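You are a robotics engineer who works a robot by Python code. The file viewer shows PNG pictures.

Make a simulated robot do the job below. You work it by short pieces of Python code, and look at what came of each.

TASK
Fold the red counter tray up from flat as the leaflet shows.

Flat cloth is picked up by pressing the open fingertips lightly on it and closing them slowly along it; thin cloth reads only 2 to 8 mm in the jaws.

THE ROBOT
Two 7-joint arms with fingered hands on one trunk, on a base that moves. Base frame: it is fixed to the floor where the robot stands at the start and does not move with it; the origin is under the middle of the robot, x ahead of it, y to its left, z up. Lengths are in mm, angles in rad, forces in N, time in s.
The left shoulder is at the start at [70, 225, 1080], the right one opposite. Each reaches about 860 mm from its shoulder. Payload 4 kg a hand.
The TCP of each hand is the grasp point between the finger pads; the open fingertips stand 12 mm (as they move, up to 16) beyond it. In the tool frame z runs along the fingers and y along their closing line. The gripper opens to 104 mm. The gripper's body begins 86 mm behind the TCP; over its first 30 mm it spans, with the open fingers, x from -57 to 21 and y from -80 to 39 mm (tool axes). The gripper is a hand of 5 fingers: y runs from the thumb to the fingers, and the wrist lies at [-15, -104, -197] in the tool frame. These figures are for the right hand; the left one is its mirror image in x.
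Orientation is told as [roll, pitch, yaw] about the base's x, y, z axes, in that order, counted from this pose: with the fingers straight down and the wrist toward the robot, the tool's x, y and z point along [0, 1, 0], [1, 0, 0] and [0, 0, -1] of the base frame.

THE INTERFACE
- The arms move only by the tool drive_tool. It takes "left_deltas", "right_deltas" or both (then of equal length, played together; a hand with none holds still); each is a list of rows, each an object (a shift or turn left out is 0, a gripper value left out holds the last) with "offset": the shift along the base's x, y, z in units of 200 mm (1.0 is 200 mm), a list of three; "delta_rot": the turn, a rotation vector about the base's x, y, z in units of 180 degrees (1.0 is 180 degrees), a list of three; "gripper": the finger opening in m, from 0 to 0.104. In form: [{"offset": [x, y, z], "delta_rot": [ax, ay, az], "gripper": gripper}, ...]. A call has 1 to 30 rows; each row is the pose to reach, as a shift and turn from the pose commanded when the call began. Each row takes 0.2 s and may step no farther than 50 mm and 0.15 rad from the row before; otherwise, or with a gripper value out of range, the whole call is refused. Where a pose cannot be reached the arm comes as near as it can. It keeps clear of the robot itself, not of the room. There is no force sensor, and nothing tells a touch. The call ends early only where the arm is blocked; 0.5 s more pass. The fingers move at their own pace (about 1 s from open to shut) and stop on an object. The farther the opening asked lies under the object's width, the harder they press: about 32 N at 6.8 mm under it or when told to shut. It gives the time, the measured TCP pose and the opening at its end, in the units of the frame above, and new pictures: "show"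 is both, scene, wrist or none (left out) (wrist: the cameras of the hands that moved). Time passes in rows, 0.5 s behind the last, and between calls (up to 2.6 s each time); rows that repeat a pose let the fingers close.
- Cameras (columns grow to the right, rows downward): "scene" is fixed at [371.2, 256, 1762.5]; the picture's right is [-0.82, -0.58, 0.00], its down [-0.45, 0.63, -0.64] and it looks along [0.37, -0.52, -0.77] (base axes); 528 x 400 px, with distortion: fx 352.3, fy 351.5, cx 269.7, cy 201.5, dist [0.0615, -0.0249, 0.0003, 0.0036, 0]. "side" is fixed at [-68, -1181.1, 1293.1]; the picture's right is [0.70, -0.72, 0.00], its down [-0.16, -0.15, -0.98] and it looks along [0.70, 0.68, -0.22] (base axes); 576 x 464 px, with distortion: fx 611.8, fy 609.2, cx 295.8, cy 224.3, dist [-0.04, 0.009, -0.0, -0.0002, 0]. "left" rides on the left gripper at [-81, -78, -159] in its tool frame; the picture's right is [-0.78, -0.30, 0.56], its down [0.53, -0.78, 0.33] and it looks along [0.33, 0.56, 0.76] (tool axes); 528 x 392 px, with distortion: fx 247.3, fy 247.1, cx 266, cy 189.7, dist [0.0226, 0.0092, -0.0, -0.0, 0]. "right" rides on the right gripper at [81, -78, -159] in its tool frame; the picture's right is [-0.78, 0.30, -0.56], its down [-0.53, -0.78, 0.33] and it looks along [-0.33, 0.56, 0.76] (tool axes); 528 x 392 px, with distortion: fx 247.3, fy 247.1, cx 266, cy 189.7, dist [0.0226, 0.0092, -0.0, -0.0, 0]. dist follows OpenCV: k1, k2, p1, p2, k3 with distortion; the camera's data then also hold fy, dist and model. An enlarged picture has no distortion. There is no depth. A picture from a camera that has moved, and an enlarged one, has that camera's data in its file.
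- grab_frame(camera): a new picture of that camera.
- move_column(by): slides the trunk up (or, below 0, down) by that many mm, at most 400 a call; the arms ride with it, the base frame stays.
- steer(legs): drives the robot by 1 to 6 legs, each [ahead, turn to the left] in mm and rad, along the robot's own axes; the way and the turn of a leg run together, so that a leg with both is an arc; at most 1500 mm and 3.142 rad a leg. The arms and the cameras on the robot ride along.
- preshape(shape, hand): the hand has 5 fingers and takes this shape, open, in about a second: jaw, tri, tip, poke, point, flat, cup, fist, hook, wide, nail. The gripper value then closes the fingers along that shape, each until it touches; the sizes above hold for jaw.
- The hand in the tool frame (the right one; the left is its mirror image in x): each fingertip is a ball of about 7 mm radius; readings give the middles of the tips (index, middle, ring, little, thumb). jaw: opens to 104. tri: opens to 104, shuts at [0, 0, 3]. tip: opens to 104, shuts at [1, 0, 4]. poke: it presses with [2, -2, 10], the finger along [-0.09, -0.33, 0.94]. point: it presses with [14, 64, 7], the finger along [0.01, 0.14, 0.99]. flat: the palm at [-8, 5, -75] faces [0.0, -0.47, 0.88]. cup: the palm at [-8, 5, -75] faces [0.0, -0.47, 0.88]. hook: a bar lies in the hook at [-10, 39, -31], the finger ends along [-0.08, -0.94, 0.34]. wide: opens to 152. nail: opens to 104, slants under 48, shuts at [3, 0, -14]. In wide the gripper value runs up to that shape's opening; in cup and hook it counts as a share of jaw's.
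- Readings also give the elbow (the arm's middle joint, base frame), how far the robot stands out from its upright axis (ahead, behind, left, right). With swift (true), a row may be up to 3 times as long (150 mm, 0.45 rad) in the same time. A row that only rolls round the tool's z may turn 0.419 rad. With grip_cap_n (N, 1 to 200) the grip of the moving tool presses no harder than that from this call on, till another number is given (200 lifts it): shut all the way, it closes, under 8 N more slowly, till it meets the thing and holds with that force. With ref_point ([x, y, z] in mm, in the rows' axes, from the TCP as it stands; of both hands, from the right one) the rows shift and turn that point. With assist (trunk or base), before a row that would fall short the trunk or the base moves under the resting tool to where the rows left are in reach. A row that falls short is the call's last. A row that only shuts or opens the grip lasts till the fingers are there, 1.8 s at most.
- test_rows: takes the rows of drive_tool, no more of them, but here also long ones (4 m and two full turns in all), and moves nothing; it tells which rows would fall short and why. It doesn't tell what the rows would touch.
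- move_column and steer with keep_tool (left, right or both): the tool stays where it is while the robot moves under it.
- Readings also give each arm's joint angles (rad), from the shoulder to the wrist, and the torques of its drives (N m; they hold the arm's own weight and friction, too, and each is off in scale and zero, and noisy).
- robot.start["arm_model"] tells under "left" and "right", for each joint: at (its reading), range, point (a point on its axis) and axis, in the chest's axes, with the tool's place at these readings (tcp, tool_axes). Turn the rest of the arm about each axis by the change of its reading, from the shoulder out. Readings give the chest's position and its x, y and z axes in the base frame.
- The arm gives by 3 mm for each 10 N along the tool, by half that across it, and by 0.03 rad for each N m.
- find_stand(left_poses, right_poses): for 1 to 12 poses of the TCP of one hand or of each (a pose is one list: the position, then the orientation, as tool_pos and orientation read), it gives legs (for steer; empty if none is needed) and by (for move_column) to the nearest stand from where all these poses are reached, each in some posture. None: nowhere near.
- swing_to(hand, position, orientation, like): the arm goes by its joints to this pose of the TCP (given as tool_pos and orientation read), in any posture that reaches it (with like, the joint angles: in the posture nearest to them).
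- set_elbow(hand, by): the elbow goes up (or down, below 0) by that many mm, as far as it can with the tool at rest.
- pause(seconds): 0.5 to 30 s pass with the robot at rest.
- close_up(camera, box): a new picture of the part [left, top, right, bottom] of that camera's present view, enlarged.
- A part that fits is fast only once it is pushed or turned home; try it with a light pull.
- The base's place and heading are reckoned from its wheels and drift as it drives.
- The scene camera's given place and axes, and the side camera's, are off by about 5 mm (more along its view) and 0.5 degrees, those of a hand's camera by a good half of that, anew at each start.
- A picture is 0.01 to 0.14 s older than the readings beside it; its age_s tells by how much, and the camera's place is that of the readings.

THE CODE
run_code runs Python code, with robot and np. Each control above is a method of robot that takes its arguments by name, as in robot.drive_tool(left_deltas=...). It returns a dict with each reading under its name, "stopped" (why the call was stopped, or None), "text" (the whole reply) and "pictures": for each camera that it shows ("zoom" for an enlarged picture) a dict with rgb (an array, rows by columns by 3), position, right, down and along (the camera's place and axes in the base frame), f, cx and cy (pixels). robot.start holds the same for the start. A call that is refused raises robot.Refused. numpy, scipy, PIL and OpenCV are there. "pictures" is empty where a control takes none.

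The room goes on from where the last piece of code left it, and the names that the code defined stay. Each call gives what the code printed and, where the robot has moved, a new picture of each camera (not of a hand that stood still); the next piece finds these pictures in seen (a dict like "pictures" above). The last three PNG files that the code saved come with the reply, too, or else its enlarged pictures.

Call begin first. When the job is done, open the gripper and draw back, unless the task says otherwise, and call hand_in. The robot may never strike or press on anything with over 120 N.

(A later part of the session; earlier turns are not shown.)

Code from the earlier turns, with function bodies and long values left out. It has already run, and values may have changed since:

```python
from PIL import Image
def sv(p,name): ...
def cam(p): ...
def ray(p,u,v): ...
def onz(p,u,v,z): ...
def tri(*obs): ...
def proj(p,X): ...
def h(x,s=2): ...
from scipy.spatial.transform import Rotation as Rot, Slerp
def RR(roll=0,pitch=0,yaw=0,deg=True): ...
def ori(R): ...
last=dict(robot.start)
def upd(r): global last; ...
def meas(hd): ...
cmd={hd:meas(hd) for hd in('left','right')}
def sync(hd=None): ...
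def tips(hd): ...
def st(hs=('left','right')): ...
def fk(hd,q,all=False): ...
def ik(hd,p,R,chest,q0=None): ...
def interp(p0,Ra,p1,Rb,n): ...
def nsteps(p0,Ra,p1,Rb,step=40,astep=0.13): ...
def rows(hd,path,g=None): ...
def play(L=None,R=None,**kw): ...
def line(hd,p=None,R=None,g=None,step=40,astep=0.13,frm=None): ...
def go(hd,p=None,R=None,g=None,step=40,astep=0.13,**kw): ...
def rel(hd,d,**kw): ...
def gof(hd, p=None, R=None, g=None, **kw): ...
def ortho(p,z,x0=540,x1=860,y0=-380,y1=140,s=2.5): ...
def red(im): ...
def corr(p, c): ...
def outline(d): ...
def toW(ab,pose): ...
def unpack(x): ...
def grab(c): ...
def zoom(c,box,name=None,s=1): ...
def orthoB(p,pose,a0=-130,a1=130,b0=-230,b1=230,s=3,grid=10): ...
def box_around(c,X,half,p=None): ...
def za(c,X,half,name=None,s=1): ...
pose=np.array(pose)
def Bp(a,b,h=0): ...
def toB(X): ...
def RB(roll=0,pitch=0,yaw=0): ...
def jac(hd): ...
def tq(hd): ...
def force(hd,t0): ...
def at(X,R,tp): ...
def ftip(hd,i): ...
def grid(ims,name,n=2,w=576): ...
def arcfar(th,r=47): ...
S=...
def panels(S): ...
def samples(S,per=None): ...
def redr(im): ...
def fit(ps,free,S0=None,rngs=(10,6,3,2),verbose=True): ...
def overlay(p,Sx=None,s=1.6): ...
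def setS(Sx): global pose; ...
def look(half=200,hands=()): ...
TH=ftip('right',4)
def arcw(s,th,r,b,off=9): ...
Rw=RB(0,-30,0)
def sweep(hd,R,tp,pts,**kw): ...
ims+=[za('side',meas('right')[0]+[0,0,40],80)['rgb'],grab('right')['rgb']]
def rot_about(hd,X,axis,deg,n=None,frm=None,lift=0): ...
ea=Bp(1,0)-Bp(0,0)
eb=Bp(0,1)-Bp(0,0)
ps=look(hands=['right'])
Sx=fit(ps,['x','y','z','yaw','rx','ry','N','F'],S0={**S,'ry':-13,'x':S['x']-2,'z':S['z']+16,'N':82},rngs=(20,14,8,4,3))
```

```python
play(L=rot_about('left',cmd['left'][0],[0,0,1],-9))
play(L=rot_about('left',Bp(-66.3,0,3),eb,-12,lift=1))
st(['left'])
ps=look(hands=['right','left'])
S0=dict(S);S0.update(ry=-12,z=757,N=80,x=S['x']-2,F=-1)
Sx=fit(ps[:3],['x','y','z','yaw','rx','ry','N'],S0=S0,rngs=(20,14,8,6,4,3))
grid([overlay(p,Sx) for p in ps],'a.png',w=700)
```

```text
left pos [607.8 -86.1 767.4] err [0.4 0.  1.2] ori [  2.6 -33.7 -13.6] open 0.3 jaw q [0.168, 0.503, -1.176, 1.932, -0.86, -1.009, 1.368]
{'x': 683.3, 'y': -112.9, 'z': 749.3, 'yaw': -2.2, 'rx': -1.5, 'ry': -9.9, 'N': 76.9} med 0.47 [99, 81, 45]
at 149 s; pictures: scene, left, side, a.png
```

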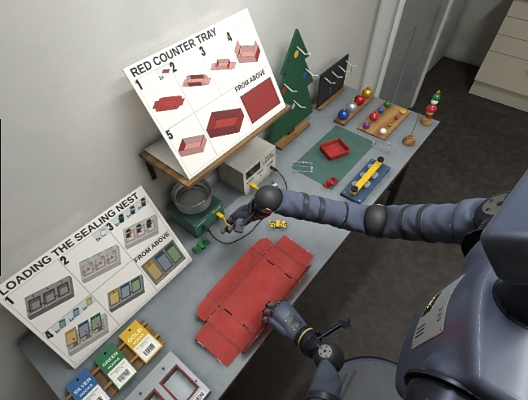

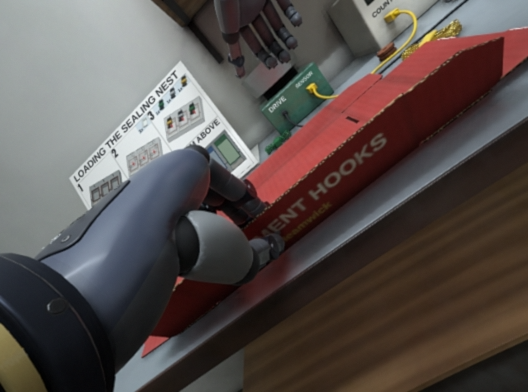

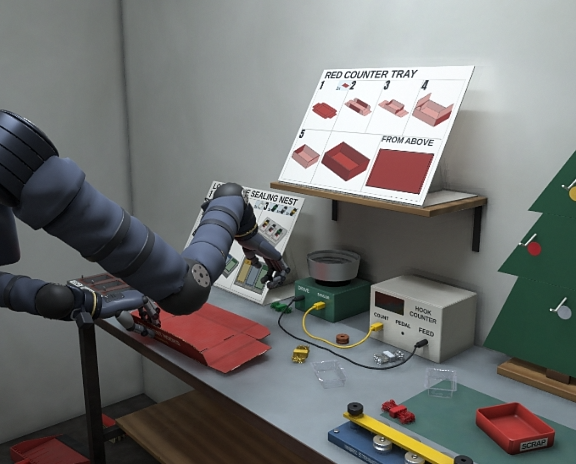

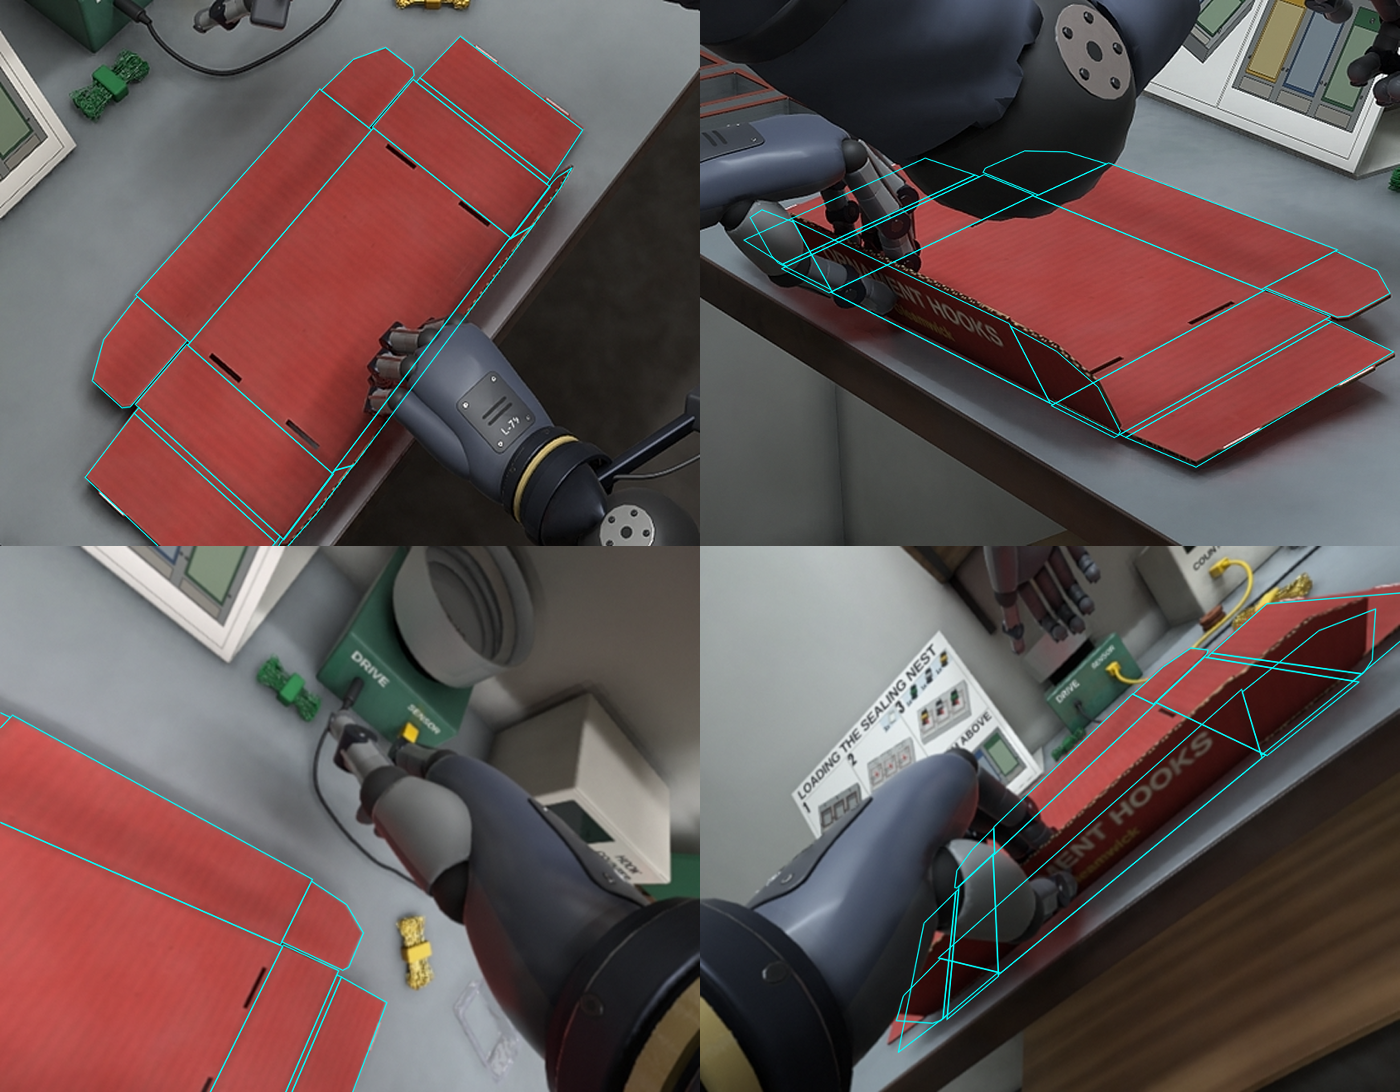

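```python
play(L=rot_about('left',Bp(-66.3,0,3),eb,-5,lift=3))
print(last['left_elbow'])
Rh=RB(0,0,-6)
Rh=Rot.from_rotvec(ea*np.radians(7)).as_matrix()@Rh
HK=np.array(last['right_fingertips']);MI=HK[1]
print(HK, (HK-MI)@Rh.T)
gof('right',at(Bp(148,-58,70),Rh,MI),Rh)
gof('right',at(Bp(146,-58,16),Rh,MI),Rh,step=12)
ps=look(hands=['right'])
Sx=fit(ps,['x','y','z','yaw','rx','ry','N'],S0={**Sx,'ry':-14,'z':756},rngs=(14,8,6,4,3))
print(toB(panels(Sx)['F']),toB(tips('right')))
grid([overlay(p,Sx) for p in ps]+[za('side',Bp(120,-60,20),60)['rgb']],'a.png',w=700)
```

```text
[285.9, 251.1, 906.2]
[[  8.   33.3 -17.2]
 [-10.2  36.5 -10.6]
 [-27.8  30.9 -15.8]
 [-47.2  21.  -29.9]
 [ 49.9  48.4 -41.7]] [[ -0.3  17.5   8.8]
 [  0.    0.    0. ]
 [ -8.4 -17.    3.1]
 [-21.4 -36.1  14.9]
 [ 21.3  53.2  38. ]]
{'x': 682.9, 'y': -114.8, 'z': 752.7, 'yaw': -3.6, 'rx': -2.4, 'ry': -16.5, 'N': 78.1} med 0.38 [56, 71, 22]
[[  60.1  104.4   25.7]
 [ 110.5  104.2   39.6]
 [ 107.1 -103.6   48.1]
 [  56.7 -103.4   34.2]] [[145.9 -39.6  26.2]
 [147.2 -57.2  17.5]
 [139.8 -74.6  20.7]
 [127.9 -94.3  32.6]
 [165.2  -2.6  55.2]]
at 155 s; pictures: scene, right, left, side, a.png
```

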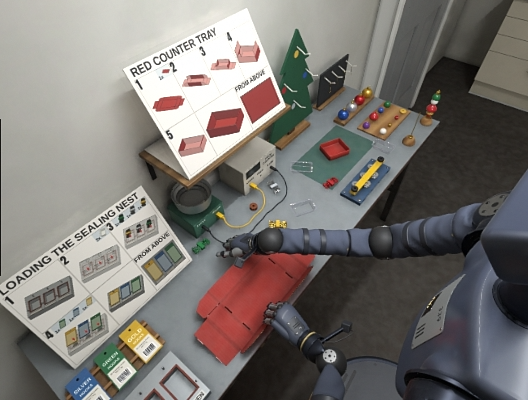

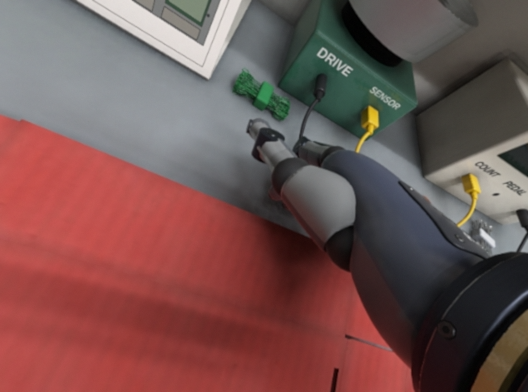

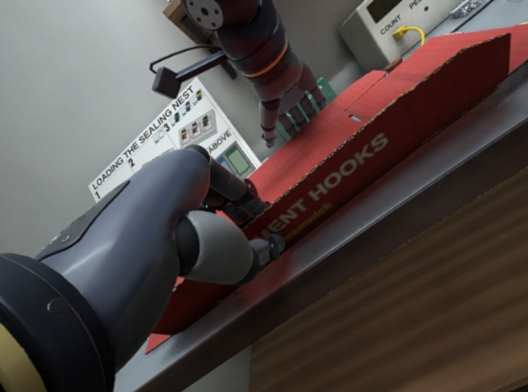

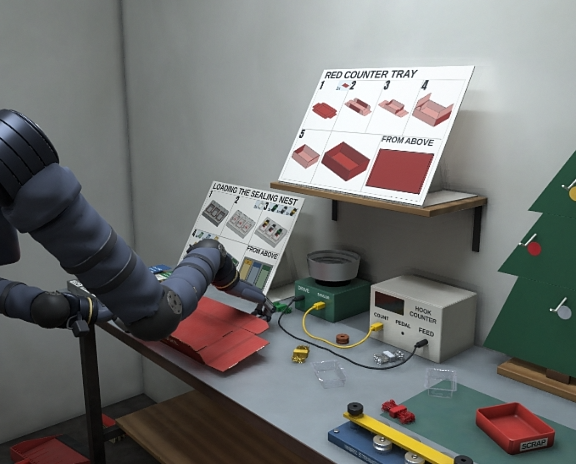

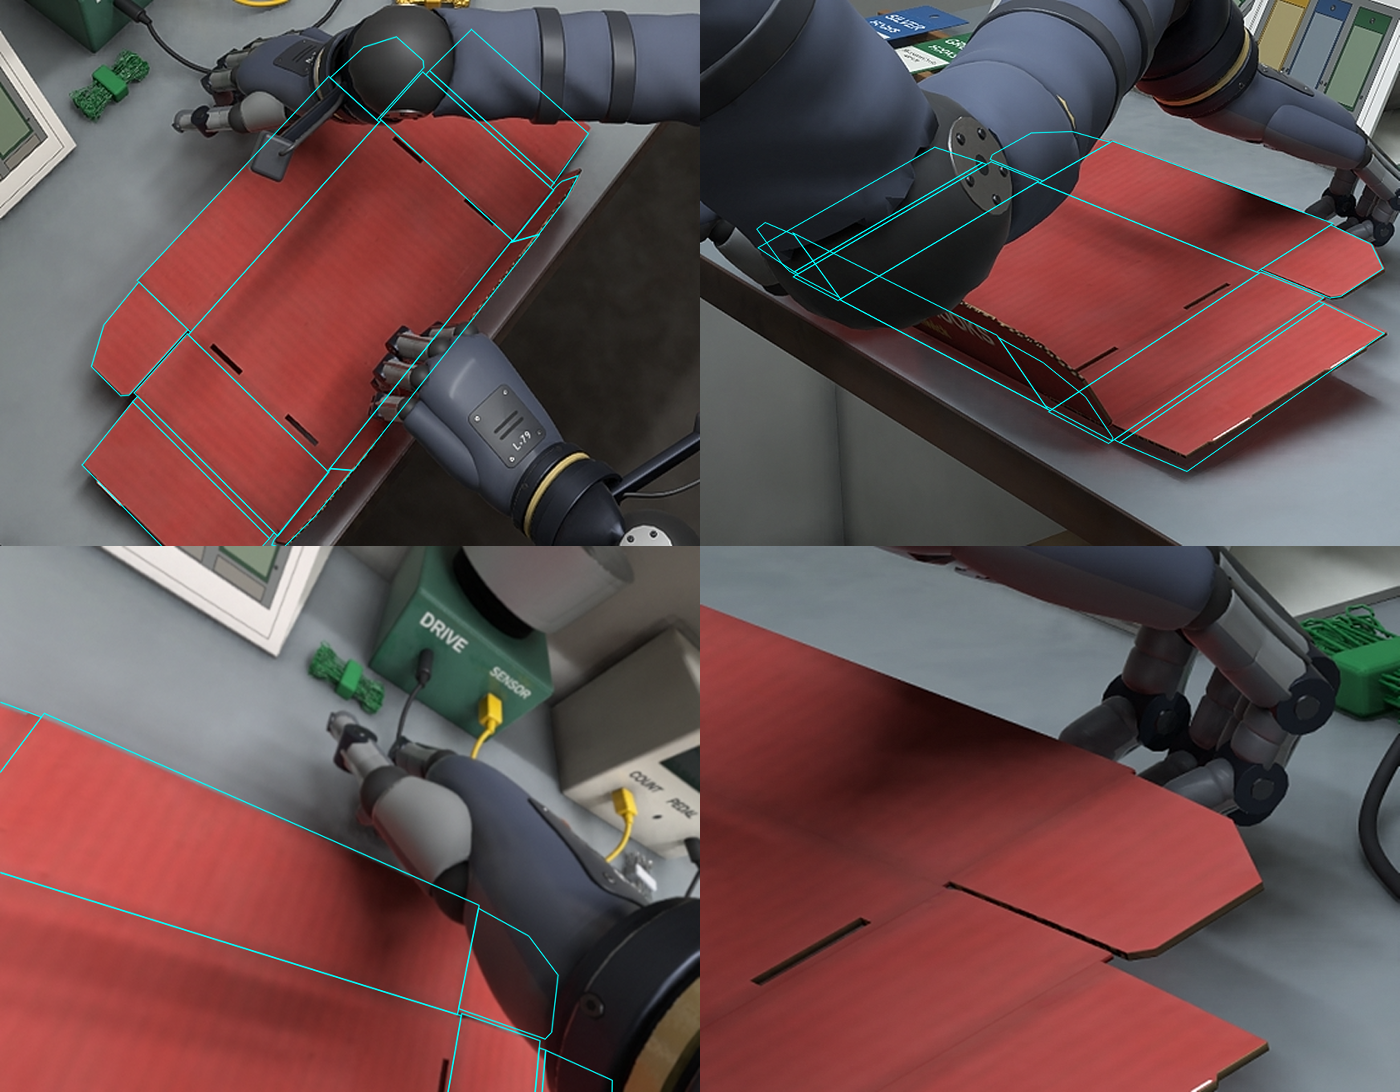

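```python
Rh=Rot.from_rotvec(ea*np.radians(11)).as_matrix()@RB(0,0,13)
HK=np.array(last['right_fingertips']);MI=HK[1];print((HK-MI)@Rh.T)
go('right',at(Bp(140,-56,16),Rh,MI),Rh)
go('right',at(Bp(120,-56,14),Rh,MI),Rh,step=6)
gof('right',at(Bp(104,-56,10.5),Rh,MI),Rh,step=6)
print(toB(tips('right')))
a1=za('side',Bp(120,-60,20),70)['rgb']
play(L=rot_about('left',Bp(-66.3,0,5),eb,16,lift=-5))
ps=look(hands=['right'])
grid([a1]+[p['rgb'] for p in ps],'a.png',w=700)
```

```text
[[ -6.3  15.8   9.7]
 [  0.    0.    0. ]
 [ -2.6 -18.9   1.6]
 [ -9.2 -42.   11.4]
 [  1.2  54.2  42.2]]
[[ 98.4 -40.8  20.5]
 [105.6 -56.2  10.8]
 [104.2 -75.3  12.3]
 [ 99.  -98.8  22.1]
 [103.5  -2.1  53. ]]
at 161 s; pictures: scene, right, left, side, a.png
```

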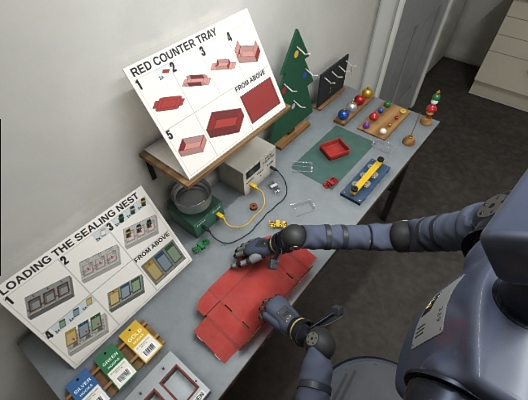

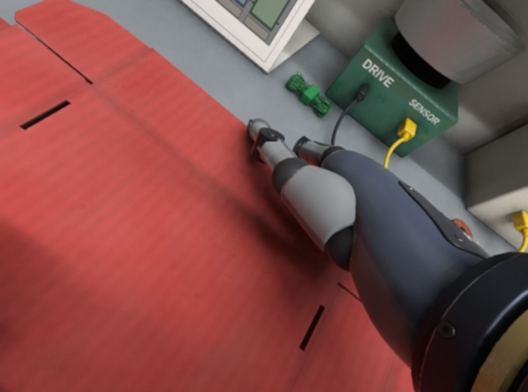

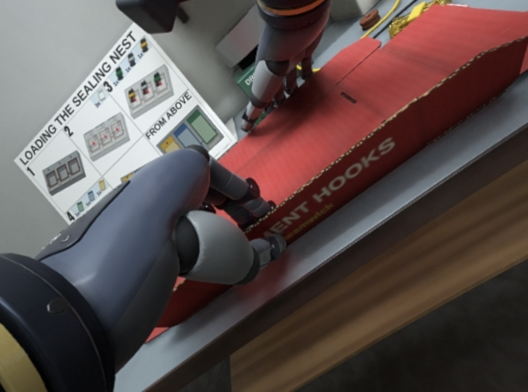

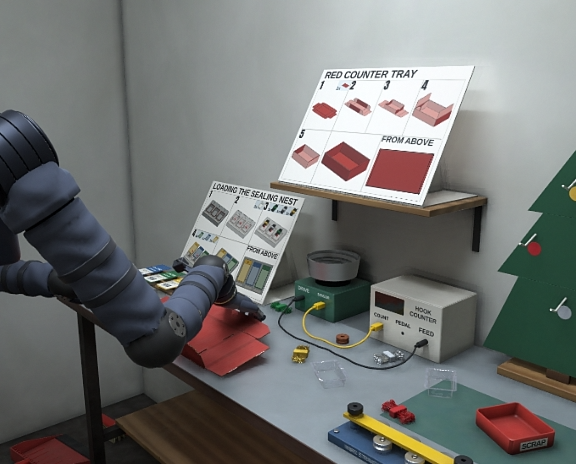

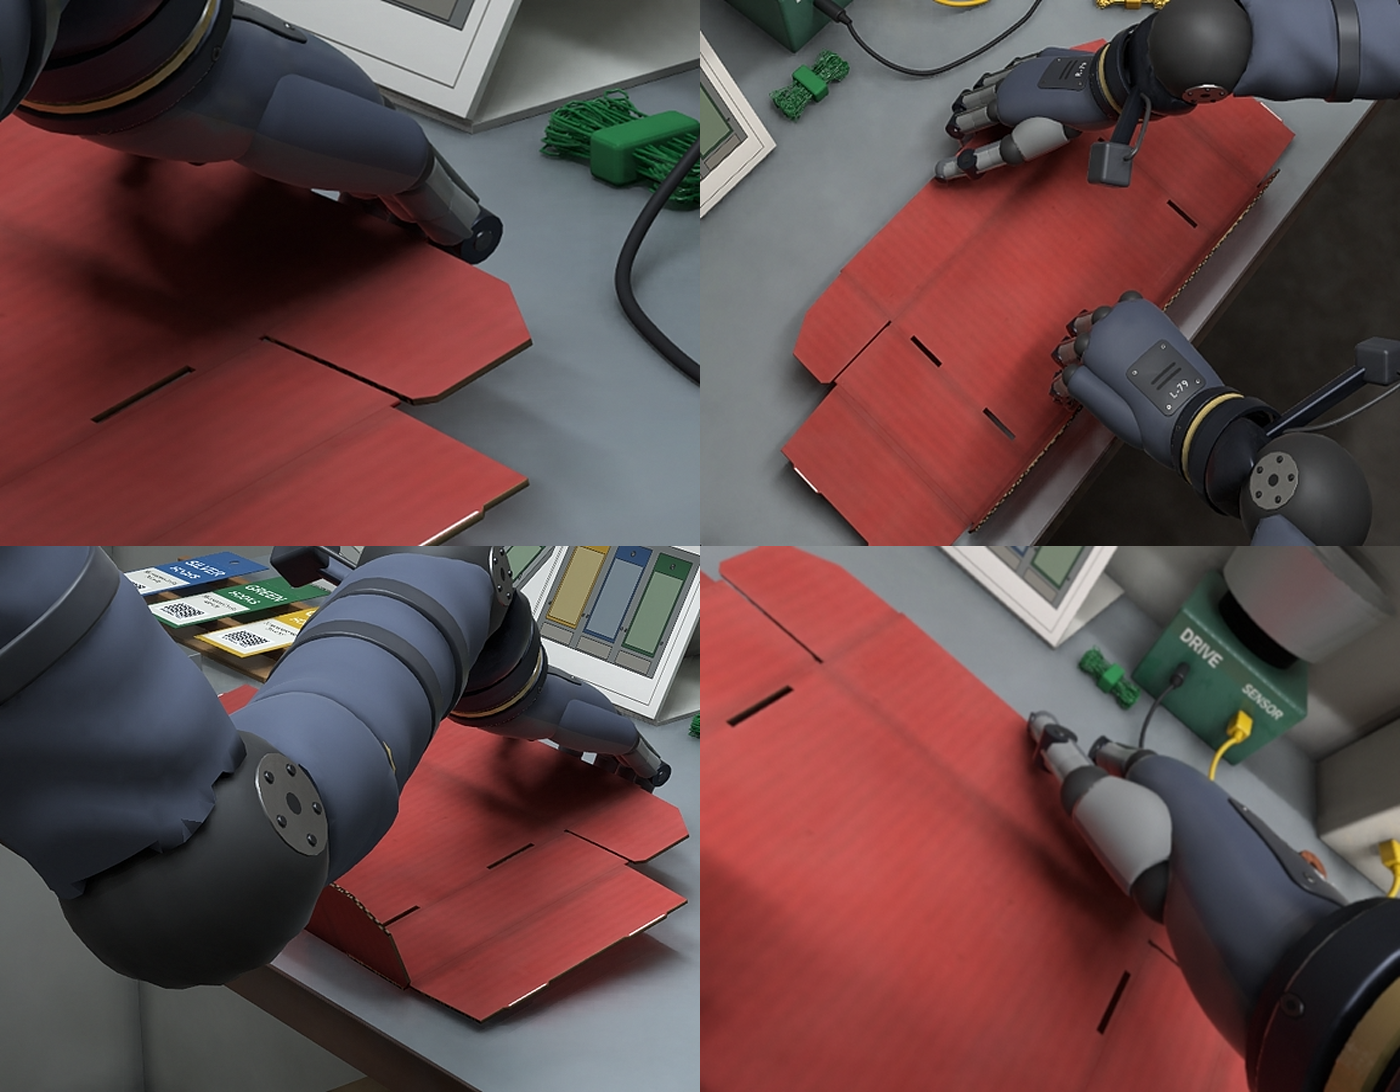

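```python
go('left',g=40);p,R=cmd['left'];go('left',p-R[:,2]*20,step=8);rel('left',[0,0,55],step=15)
go('left',Bp(-60,90,110),RB(0,0,-30));gof('left',Bp(0,75,90),RB(0,0,-90),g=40,grip_cap_n=200)
ps=look(hands=['right','left'])
Sx=fit(ps,['x','y','z','yaw','rx','ry','N','F'],S0={**Sx,'ry':-10,'z':751,'rx':0,'N':86},rngs=(14,8,6,4,3))
print(toB(panels(Sx)['F']),toB(panels(Sx)['floor']),toB(tips('right')))
grid([overlay(p,Sx) for p in ps],'a.png',w=700)
```

```text
{'x': 674.2, 'y': -117.1, 'z': 750.8, 'yaw': -6.5, 'rx': 0.3, 'ry': -9.6, 'N': 85.1, 'F': 1.0} med 0.32 [51, 54, 16, 87]
[[  57.1   98.3   20.9]
 [ 108.4   95.5   30.5]
 [  97.3 -112.2   29.4]
 [  46.  -109.4   19.8]] [[  57.2  100.5   20.9]
 [ -73.3  107.7   -1.2]
 [ -84.7 -104.6   -2.3]
 [  45.8 -111.7   19.8]] [[ 98.1 -41.   20.3]
 [105.4 -56.4  10.5]
 [103.9 -75.5  12.1]
 [ 98.8 -99.   21.9]
 [103.2  -2.3  52.8]]
at 169 s; pictures: scene, left, side, a.png
```

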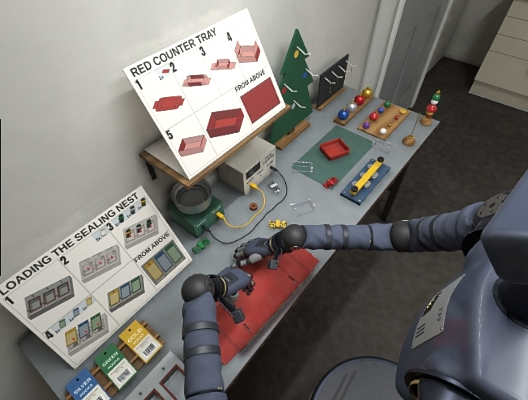

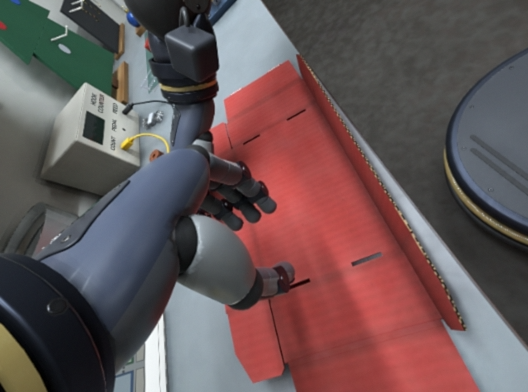

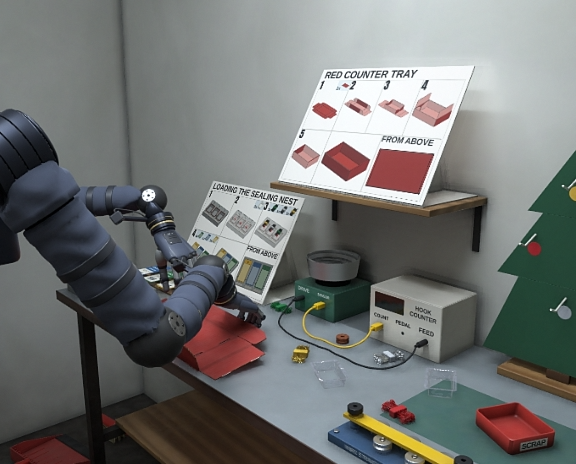

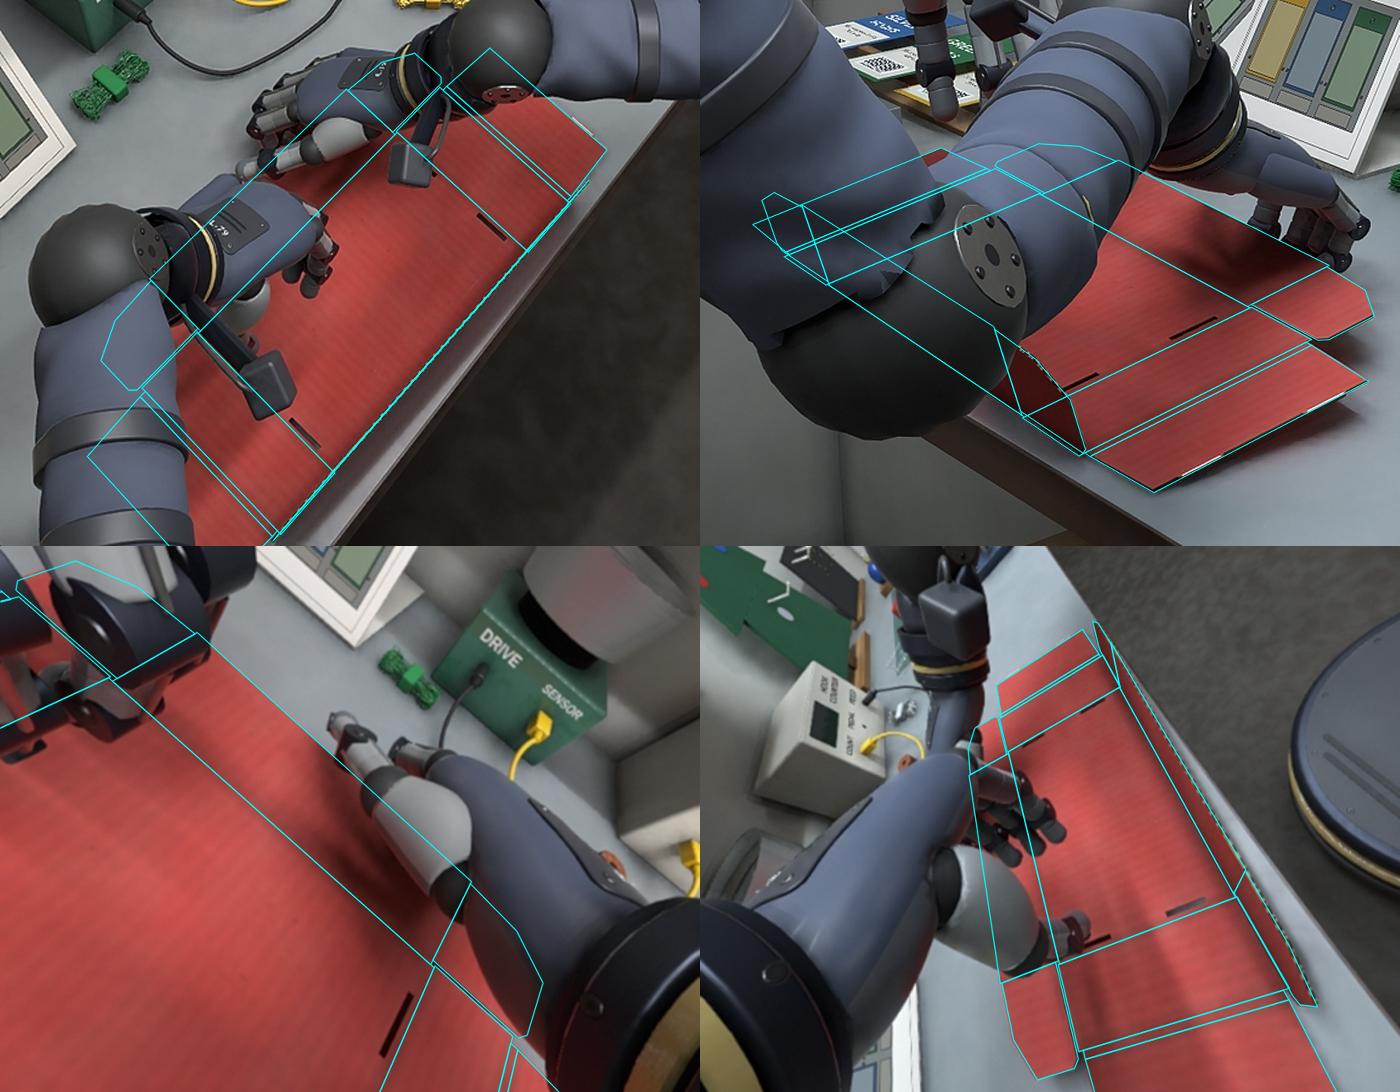

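```python
go('left',Bp(-80,70,115),RB(0,0,-30),g=6);go('left',Bp(-150,-30,100),RB(0,0,0));gof('left',Bp(-150,-45,25),step=15)
fr=['x','y','z','yaw','rx','ry']
for aa in [-138,-131,-125]:
    go('left',Bp(aa,-45,25),step=3)
    ps=look(hands=['right','left'])
    Sx=fit(ps,fr,S0=Sx,rngs=(10,6,4,3))
    if Sx['x']>686: break
print(toB(panels(Sx)['F']),toB(panels(Sx)['floor']),toB(tips('right')))
grid([overlay(p,Sx) for p in ps],'a.png',w=700)
```

```text
{'x': 676.9, 'y': -115.2, 'z': 751.3, 'yaw': -6.4, 'rx': 0.1, 'ry': -10.4} med 0.43 [73, 55, 25, 56]
{'x': 677.1, 'y': -115.4, 'z': 751.2, 'yaw': -6.3, 'rx': -0.1, 'ry': -10.5} med 0.5 [90, 55, 25, 50]
{'x': 679.0, 'y': -115.2, 'z': 751.7, 'yaw': -6.7, 'rx': -0.0, 'ry': -10.7} med 0.5 [100, 51, 24, 51]
[[  62.1  100.2   22.4]
 [ 113.2   97.1   33. ]
 [ 101.  -110.5   33. ]
 [  49.8 -107.5   22.4]] [[  62.2  102.5   22.4]
 [ -67.9  110.1   -2.1]
 [ -80.4 -102.1   -2.1]
 [  49.7 -109.8   22.4]] [[ 99.  -40.9  20.5]
 [105.5 -56.5  10.5]
 [104.1 -75.6  12. ]
 [ 98.9 -99.1  21.8]
 [103.4  -2.5  52.8]]
at 178 s; pictures: scene, left, side, a.png
```

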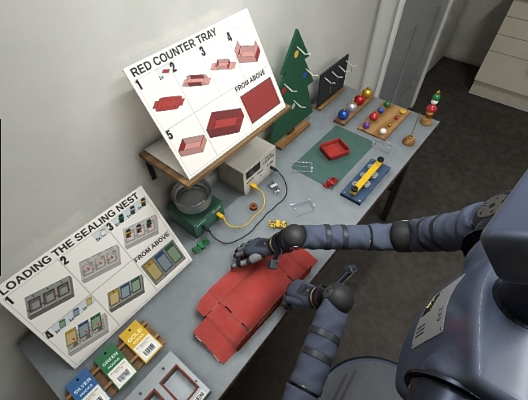

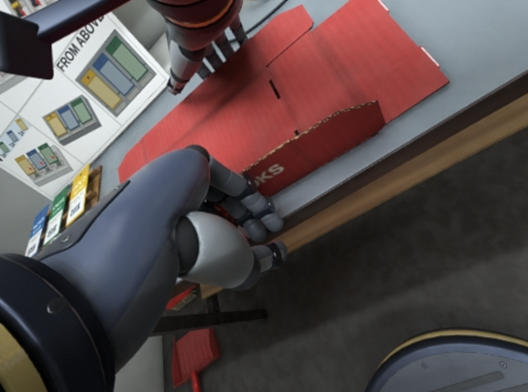

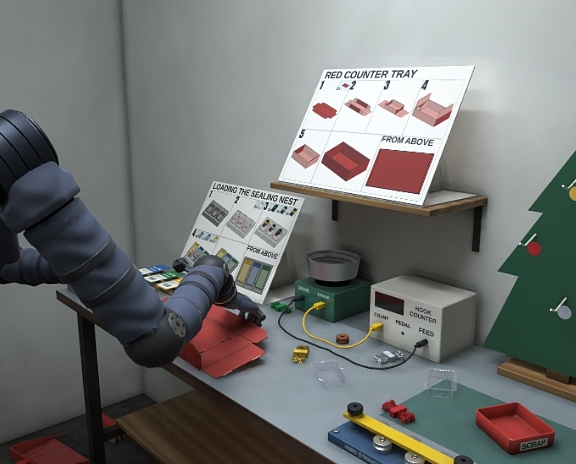

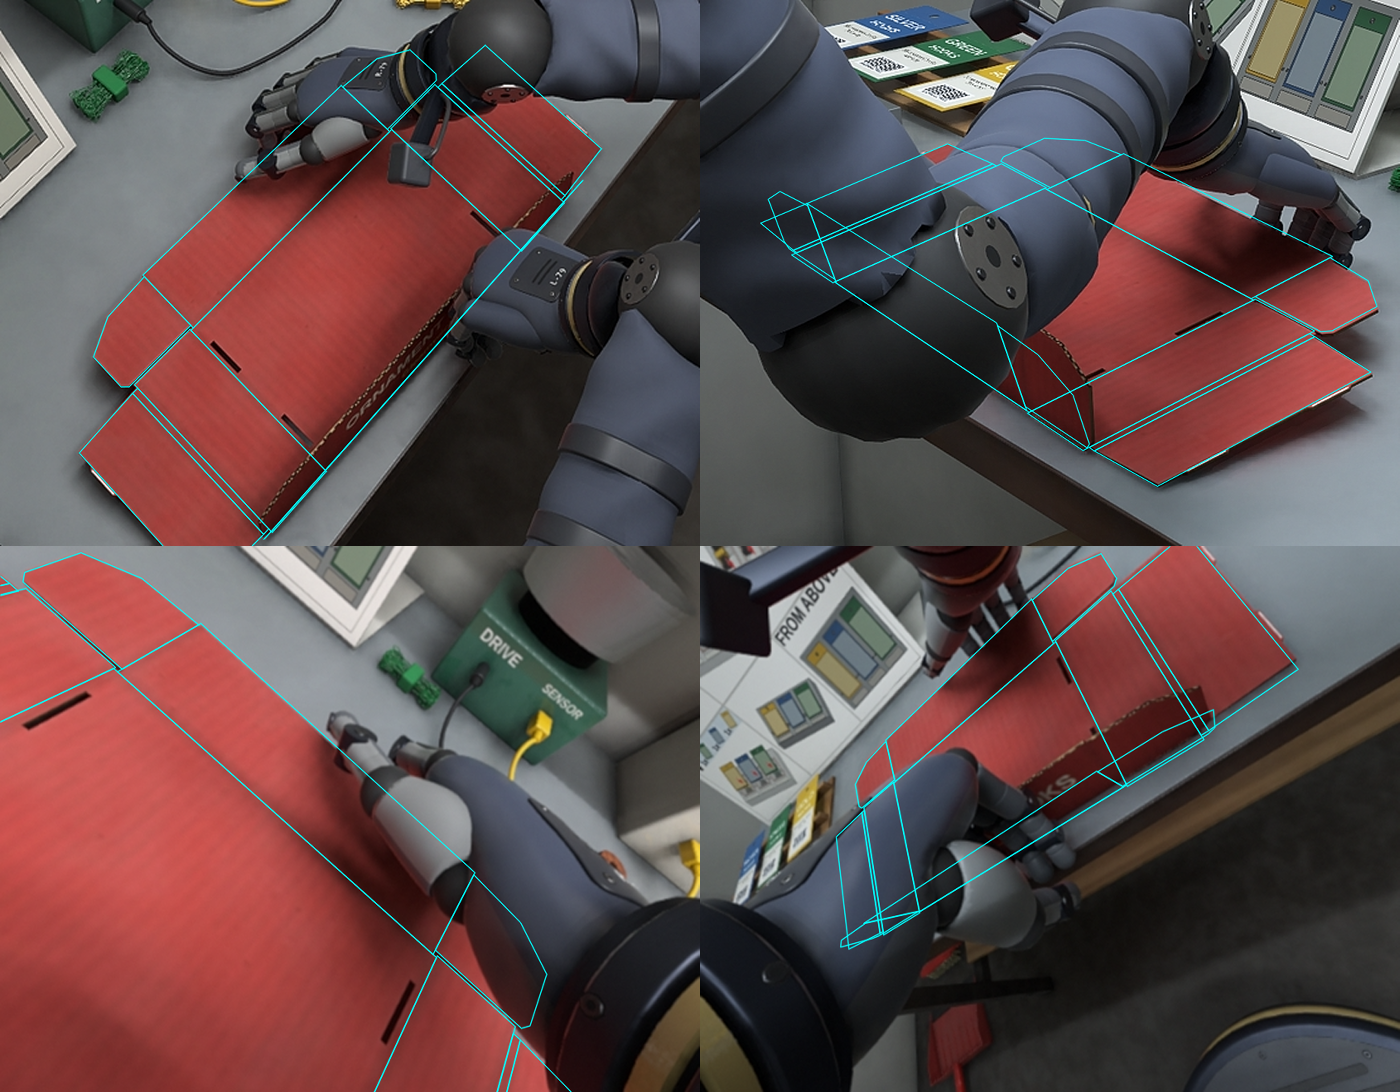

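```python
go('left',Bp(-137,-45,25),step=3)
ims=[za('side',Bp(105,-70,30),35)['rgb'],za('left',Bp(105,-70,30),45)['rgb'],za('scene',Bp(105,-60,30),50)['rgb']]
grid(ims,'a.png',w=750)
```

```text
at 180 s; pictures: scene, left, side, a.png
```

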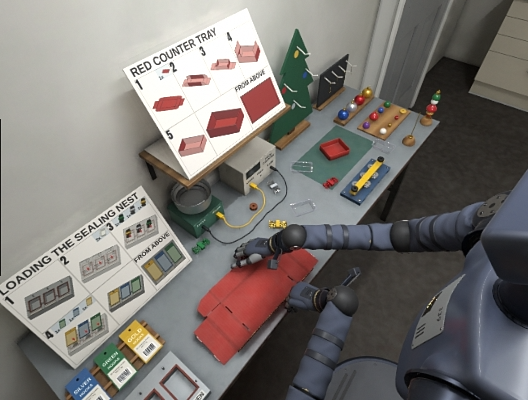

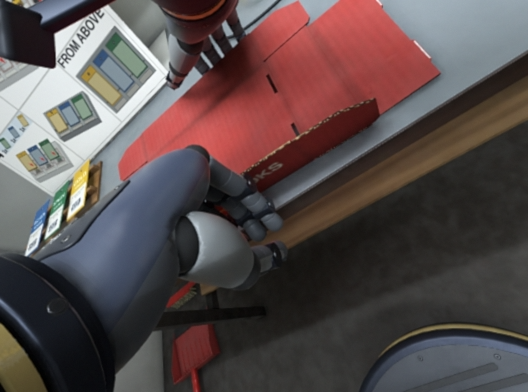

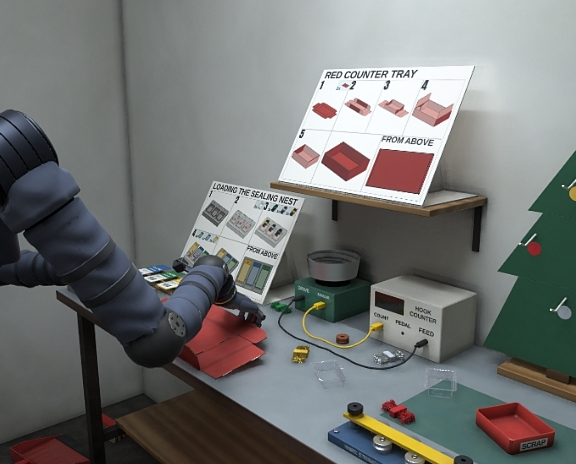

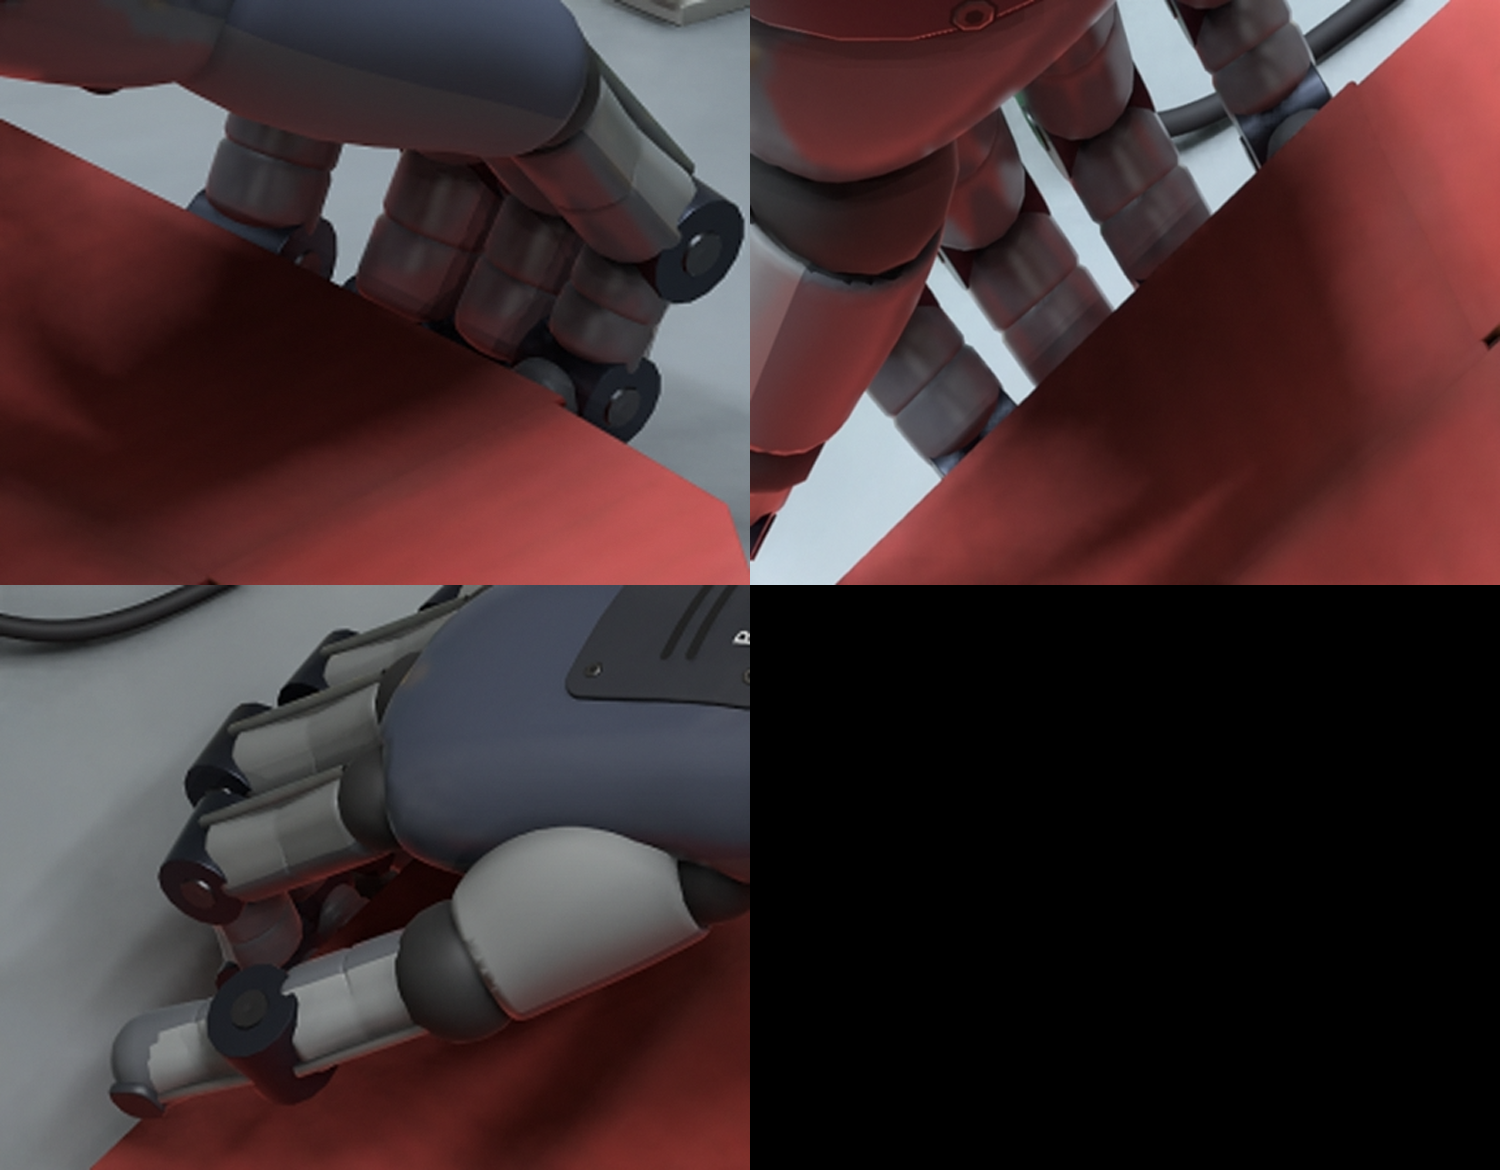

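```python
go('left',Bp(-155,-45,25));go('left',Bp(-150,-20,105));go('left',Bp(-80,70,115),RB(0,0,-30),g=40)
ps=look(hands=['right']);Sx=fit(ps,fr+['N'],S0=Sx,rngs=(10,6,4,3))
setS({**Sx,'x':Sx['x']+1.1,'z':740.,'rx':0,'ry':0})
ea=Bp(1,0)-Bp(0,0);eb=Bp(0,1)-Bp(0,0)
gof('left',Bp(-22,62,90),RB(0,0,-90));gof('left',Bp(-22,62,28),step=12)
print(toB(tips('right')),toB(tips('left')))
tl=tq('left');t0=tq('right')
go('left',Bp(-22,62,18),step=3)
pr,Rr=cmd['right']
play(L=line('left',Bp(-22,62,4.5),step=2.3),R=line('right',pr-7*ea,step=1.2))
print(toB(tips('right')),toB(tips('left')),force('left',tl),force('right',t0))
ps=look(hands=['right','left']);Sx=fit(ps,['x','y','yaw','F','N'],S0={**S,'F':38},rngs=(10,6,4,3))
grid([overlay(p,Sx) for p in ps],'a.png',w=700)
```

```text
{'x': 676.9, 'y': -114.0, 'z': 751.0, 'yaw': -6.6, 'rx': 0.3, 'ry': -9.8, 'N': 83.4} med 0.36 [94, 49, 26]
[[111.2 -36.4  20. ]
 [119.1 -51.   10.2]
 [118.7 -70.1  11.8]
 [114.9 -93.9  21.6]
 [113.8   2.9  52.5]] [[-27.5  33.5  25. ]
 [-10.5  33.4  24.3]
 [  6.4  32.2  27.9]
 [ 21.1  31.2  39.9]
 [-20.7  88.6  25.5]]
[[102.2 -36.4  18.1]
 [110.4 -51.7   9.5]
 [110.  -70.8  11. ]
 [107.2 -93.9  21.9]
 [105.6   2.1  52. ]] [[-27.   34.    9.2]
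 [-10.1  35.3   7.1]
 [  6.9  32.7  12.3]
 [ 21.5  31.8  24.4]
 [-20.3  89.1   9.5]] [-0.2  0.8 16.1] [ 3.3 -0.4 -5.3]
{'x': 676.0, 'y': -115.5, 'yaw': -7.1, 'F': 35.7, 'N': 86.9} med 0.41 [97, 61, 21, 110]
at 191 s; pictures: scene, right, left, side, a.png
```

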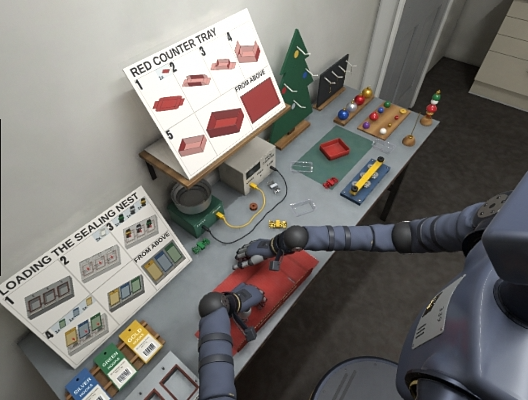

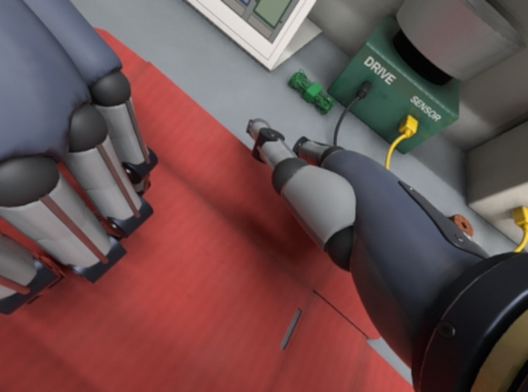

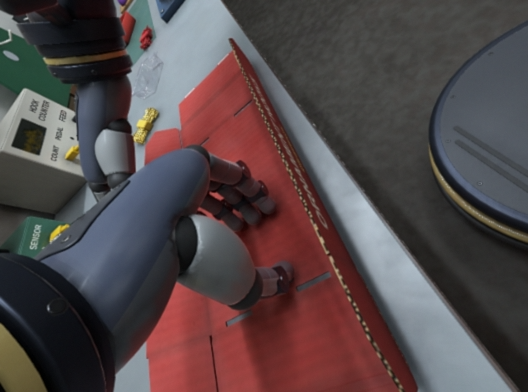

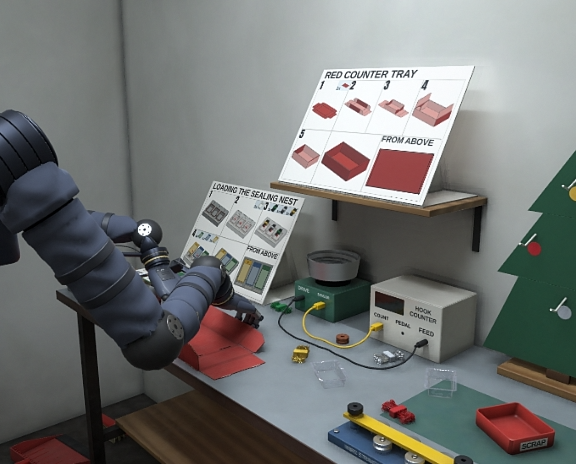

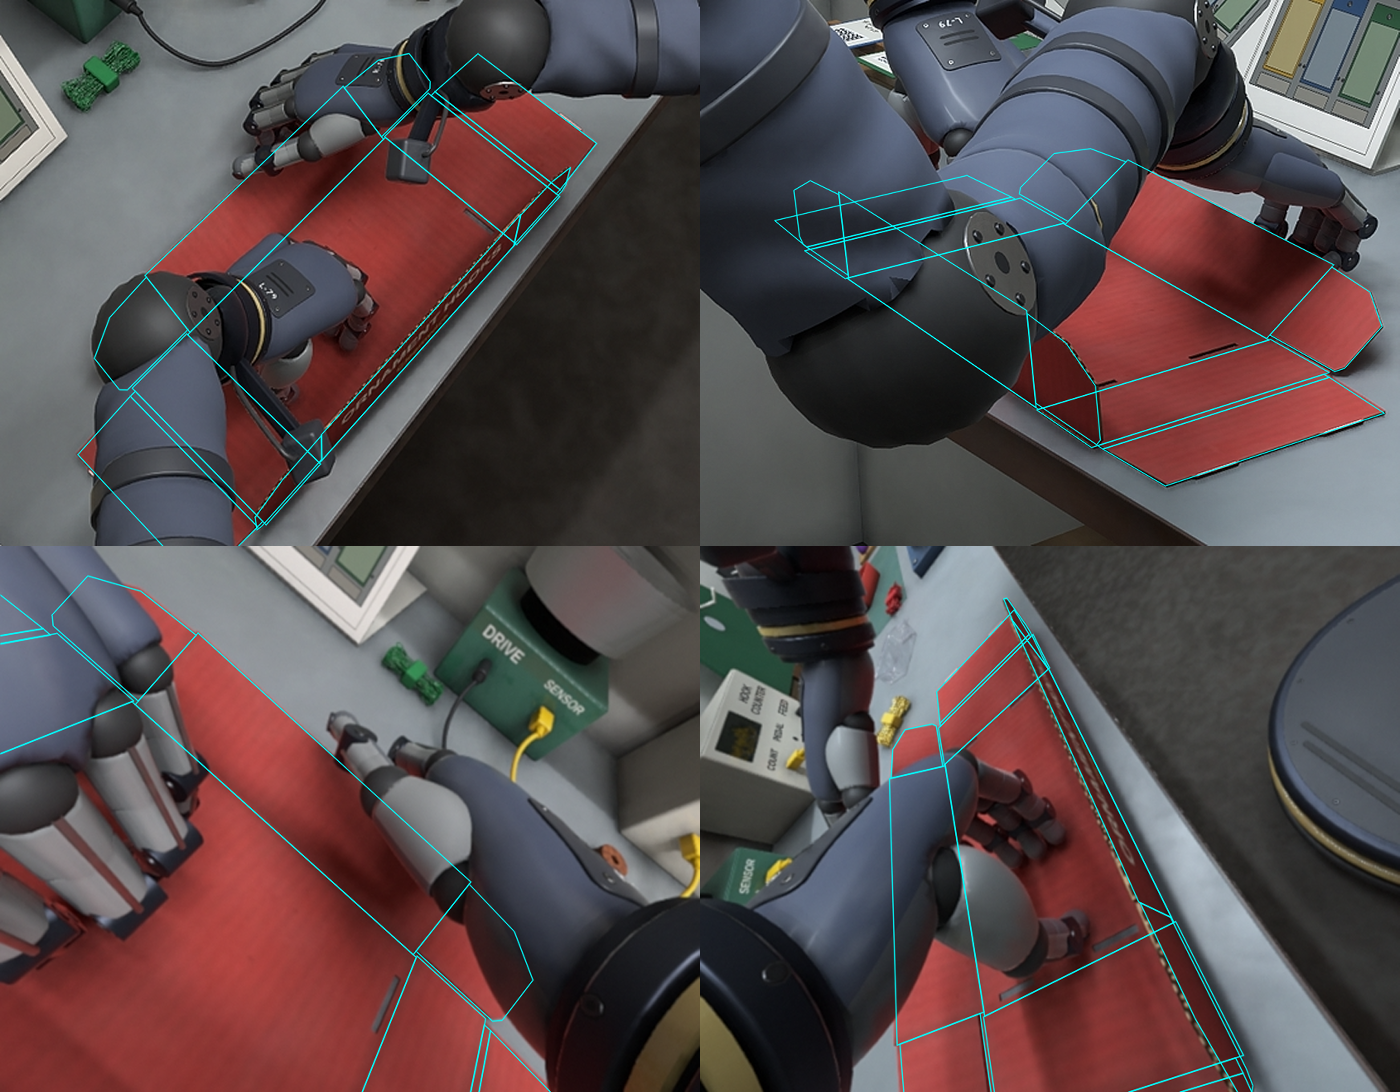

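```python
setS(Sx);IXh=ftip('right',0);Rh=cmd['right'][1]
go('left',cmd['left'][0]+[0,0,-1.5])
for seg in [[42,50,58],[66,74,82,90]]:
    sweep('right',Rh,IXh,[arcw(1,th,41,-37-(th-40)/15,off=8) for th in seg],step=4)
    print(toB(tips('right')),force('left',tl),force('right',t0))
    ps=look(hands=['right','left']);Sx=fit(ps,['x','y','yaw','F'],S0={**S,'F':seg[-1]-3},rngs=(10,6,4,3))
grid([overlay(p,Sx) for p in ps],'a.png',w=700)
```

```text
[[ 92.5 -39.8  29.1]
 [100.8 -55.2  19.7]
 [100.5 -74.3  21.3]
 [ 96.8 -97.2  31.7]
 [ 95.4  -1.3  62. ]] [-0.4 -2.2 17.2] [ 6.1  2.4 -5.6]
{'x': 673.6, 'y': -117.4, 'yaw': -8.4, 'F': 54.9} med 0.6 [95, 63, 23, 106]
[[ 73.1 -40.   43.1]
 [ 82.4 -55.2  33.6]
 [ 82.2 -74.4  35.2]
 [ 78.4 -97.3  45.5]
 [ 77.   -1.4  75.9]] [-1.1 -2.1 19.2] [ 5.9  0.8 -2.5]
{'x': 670.1, 'y': -115.9, 'yaw': -10.8, 'F': 80.8} med 0.65 [80, 55, 23, 112]
at 195 s; pictures: scene, right, left, side, a.png
```

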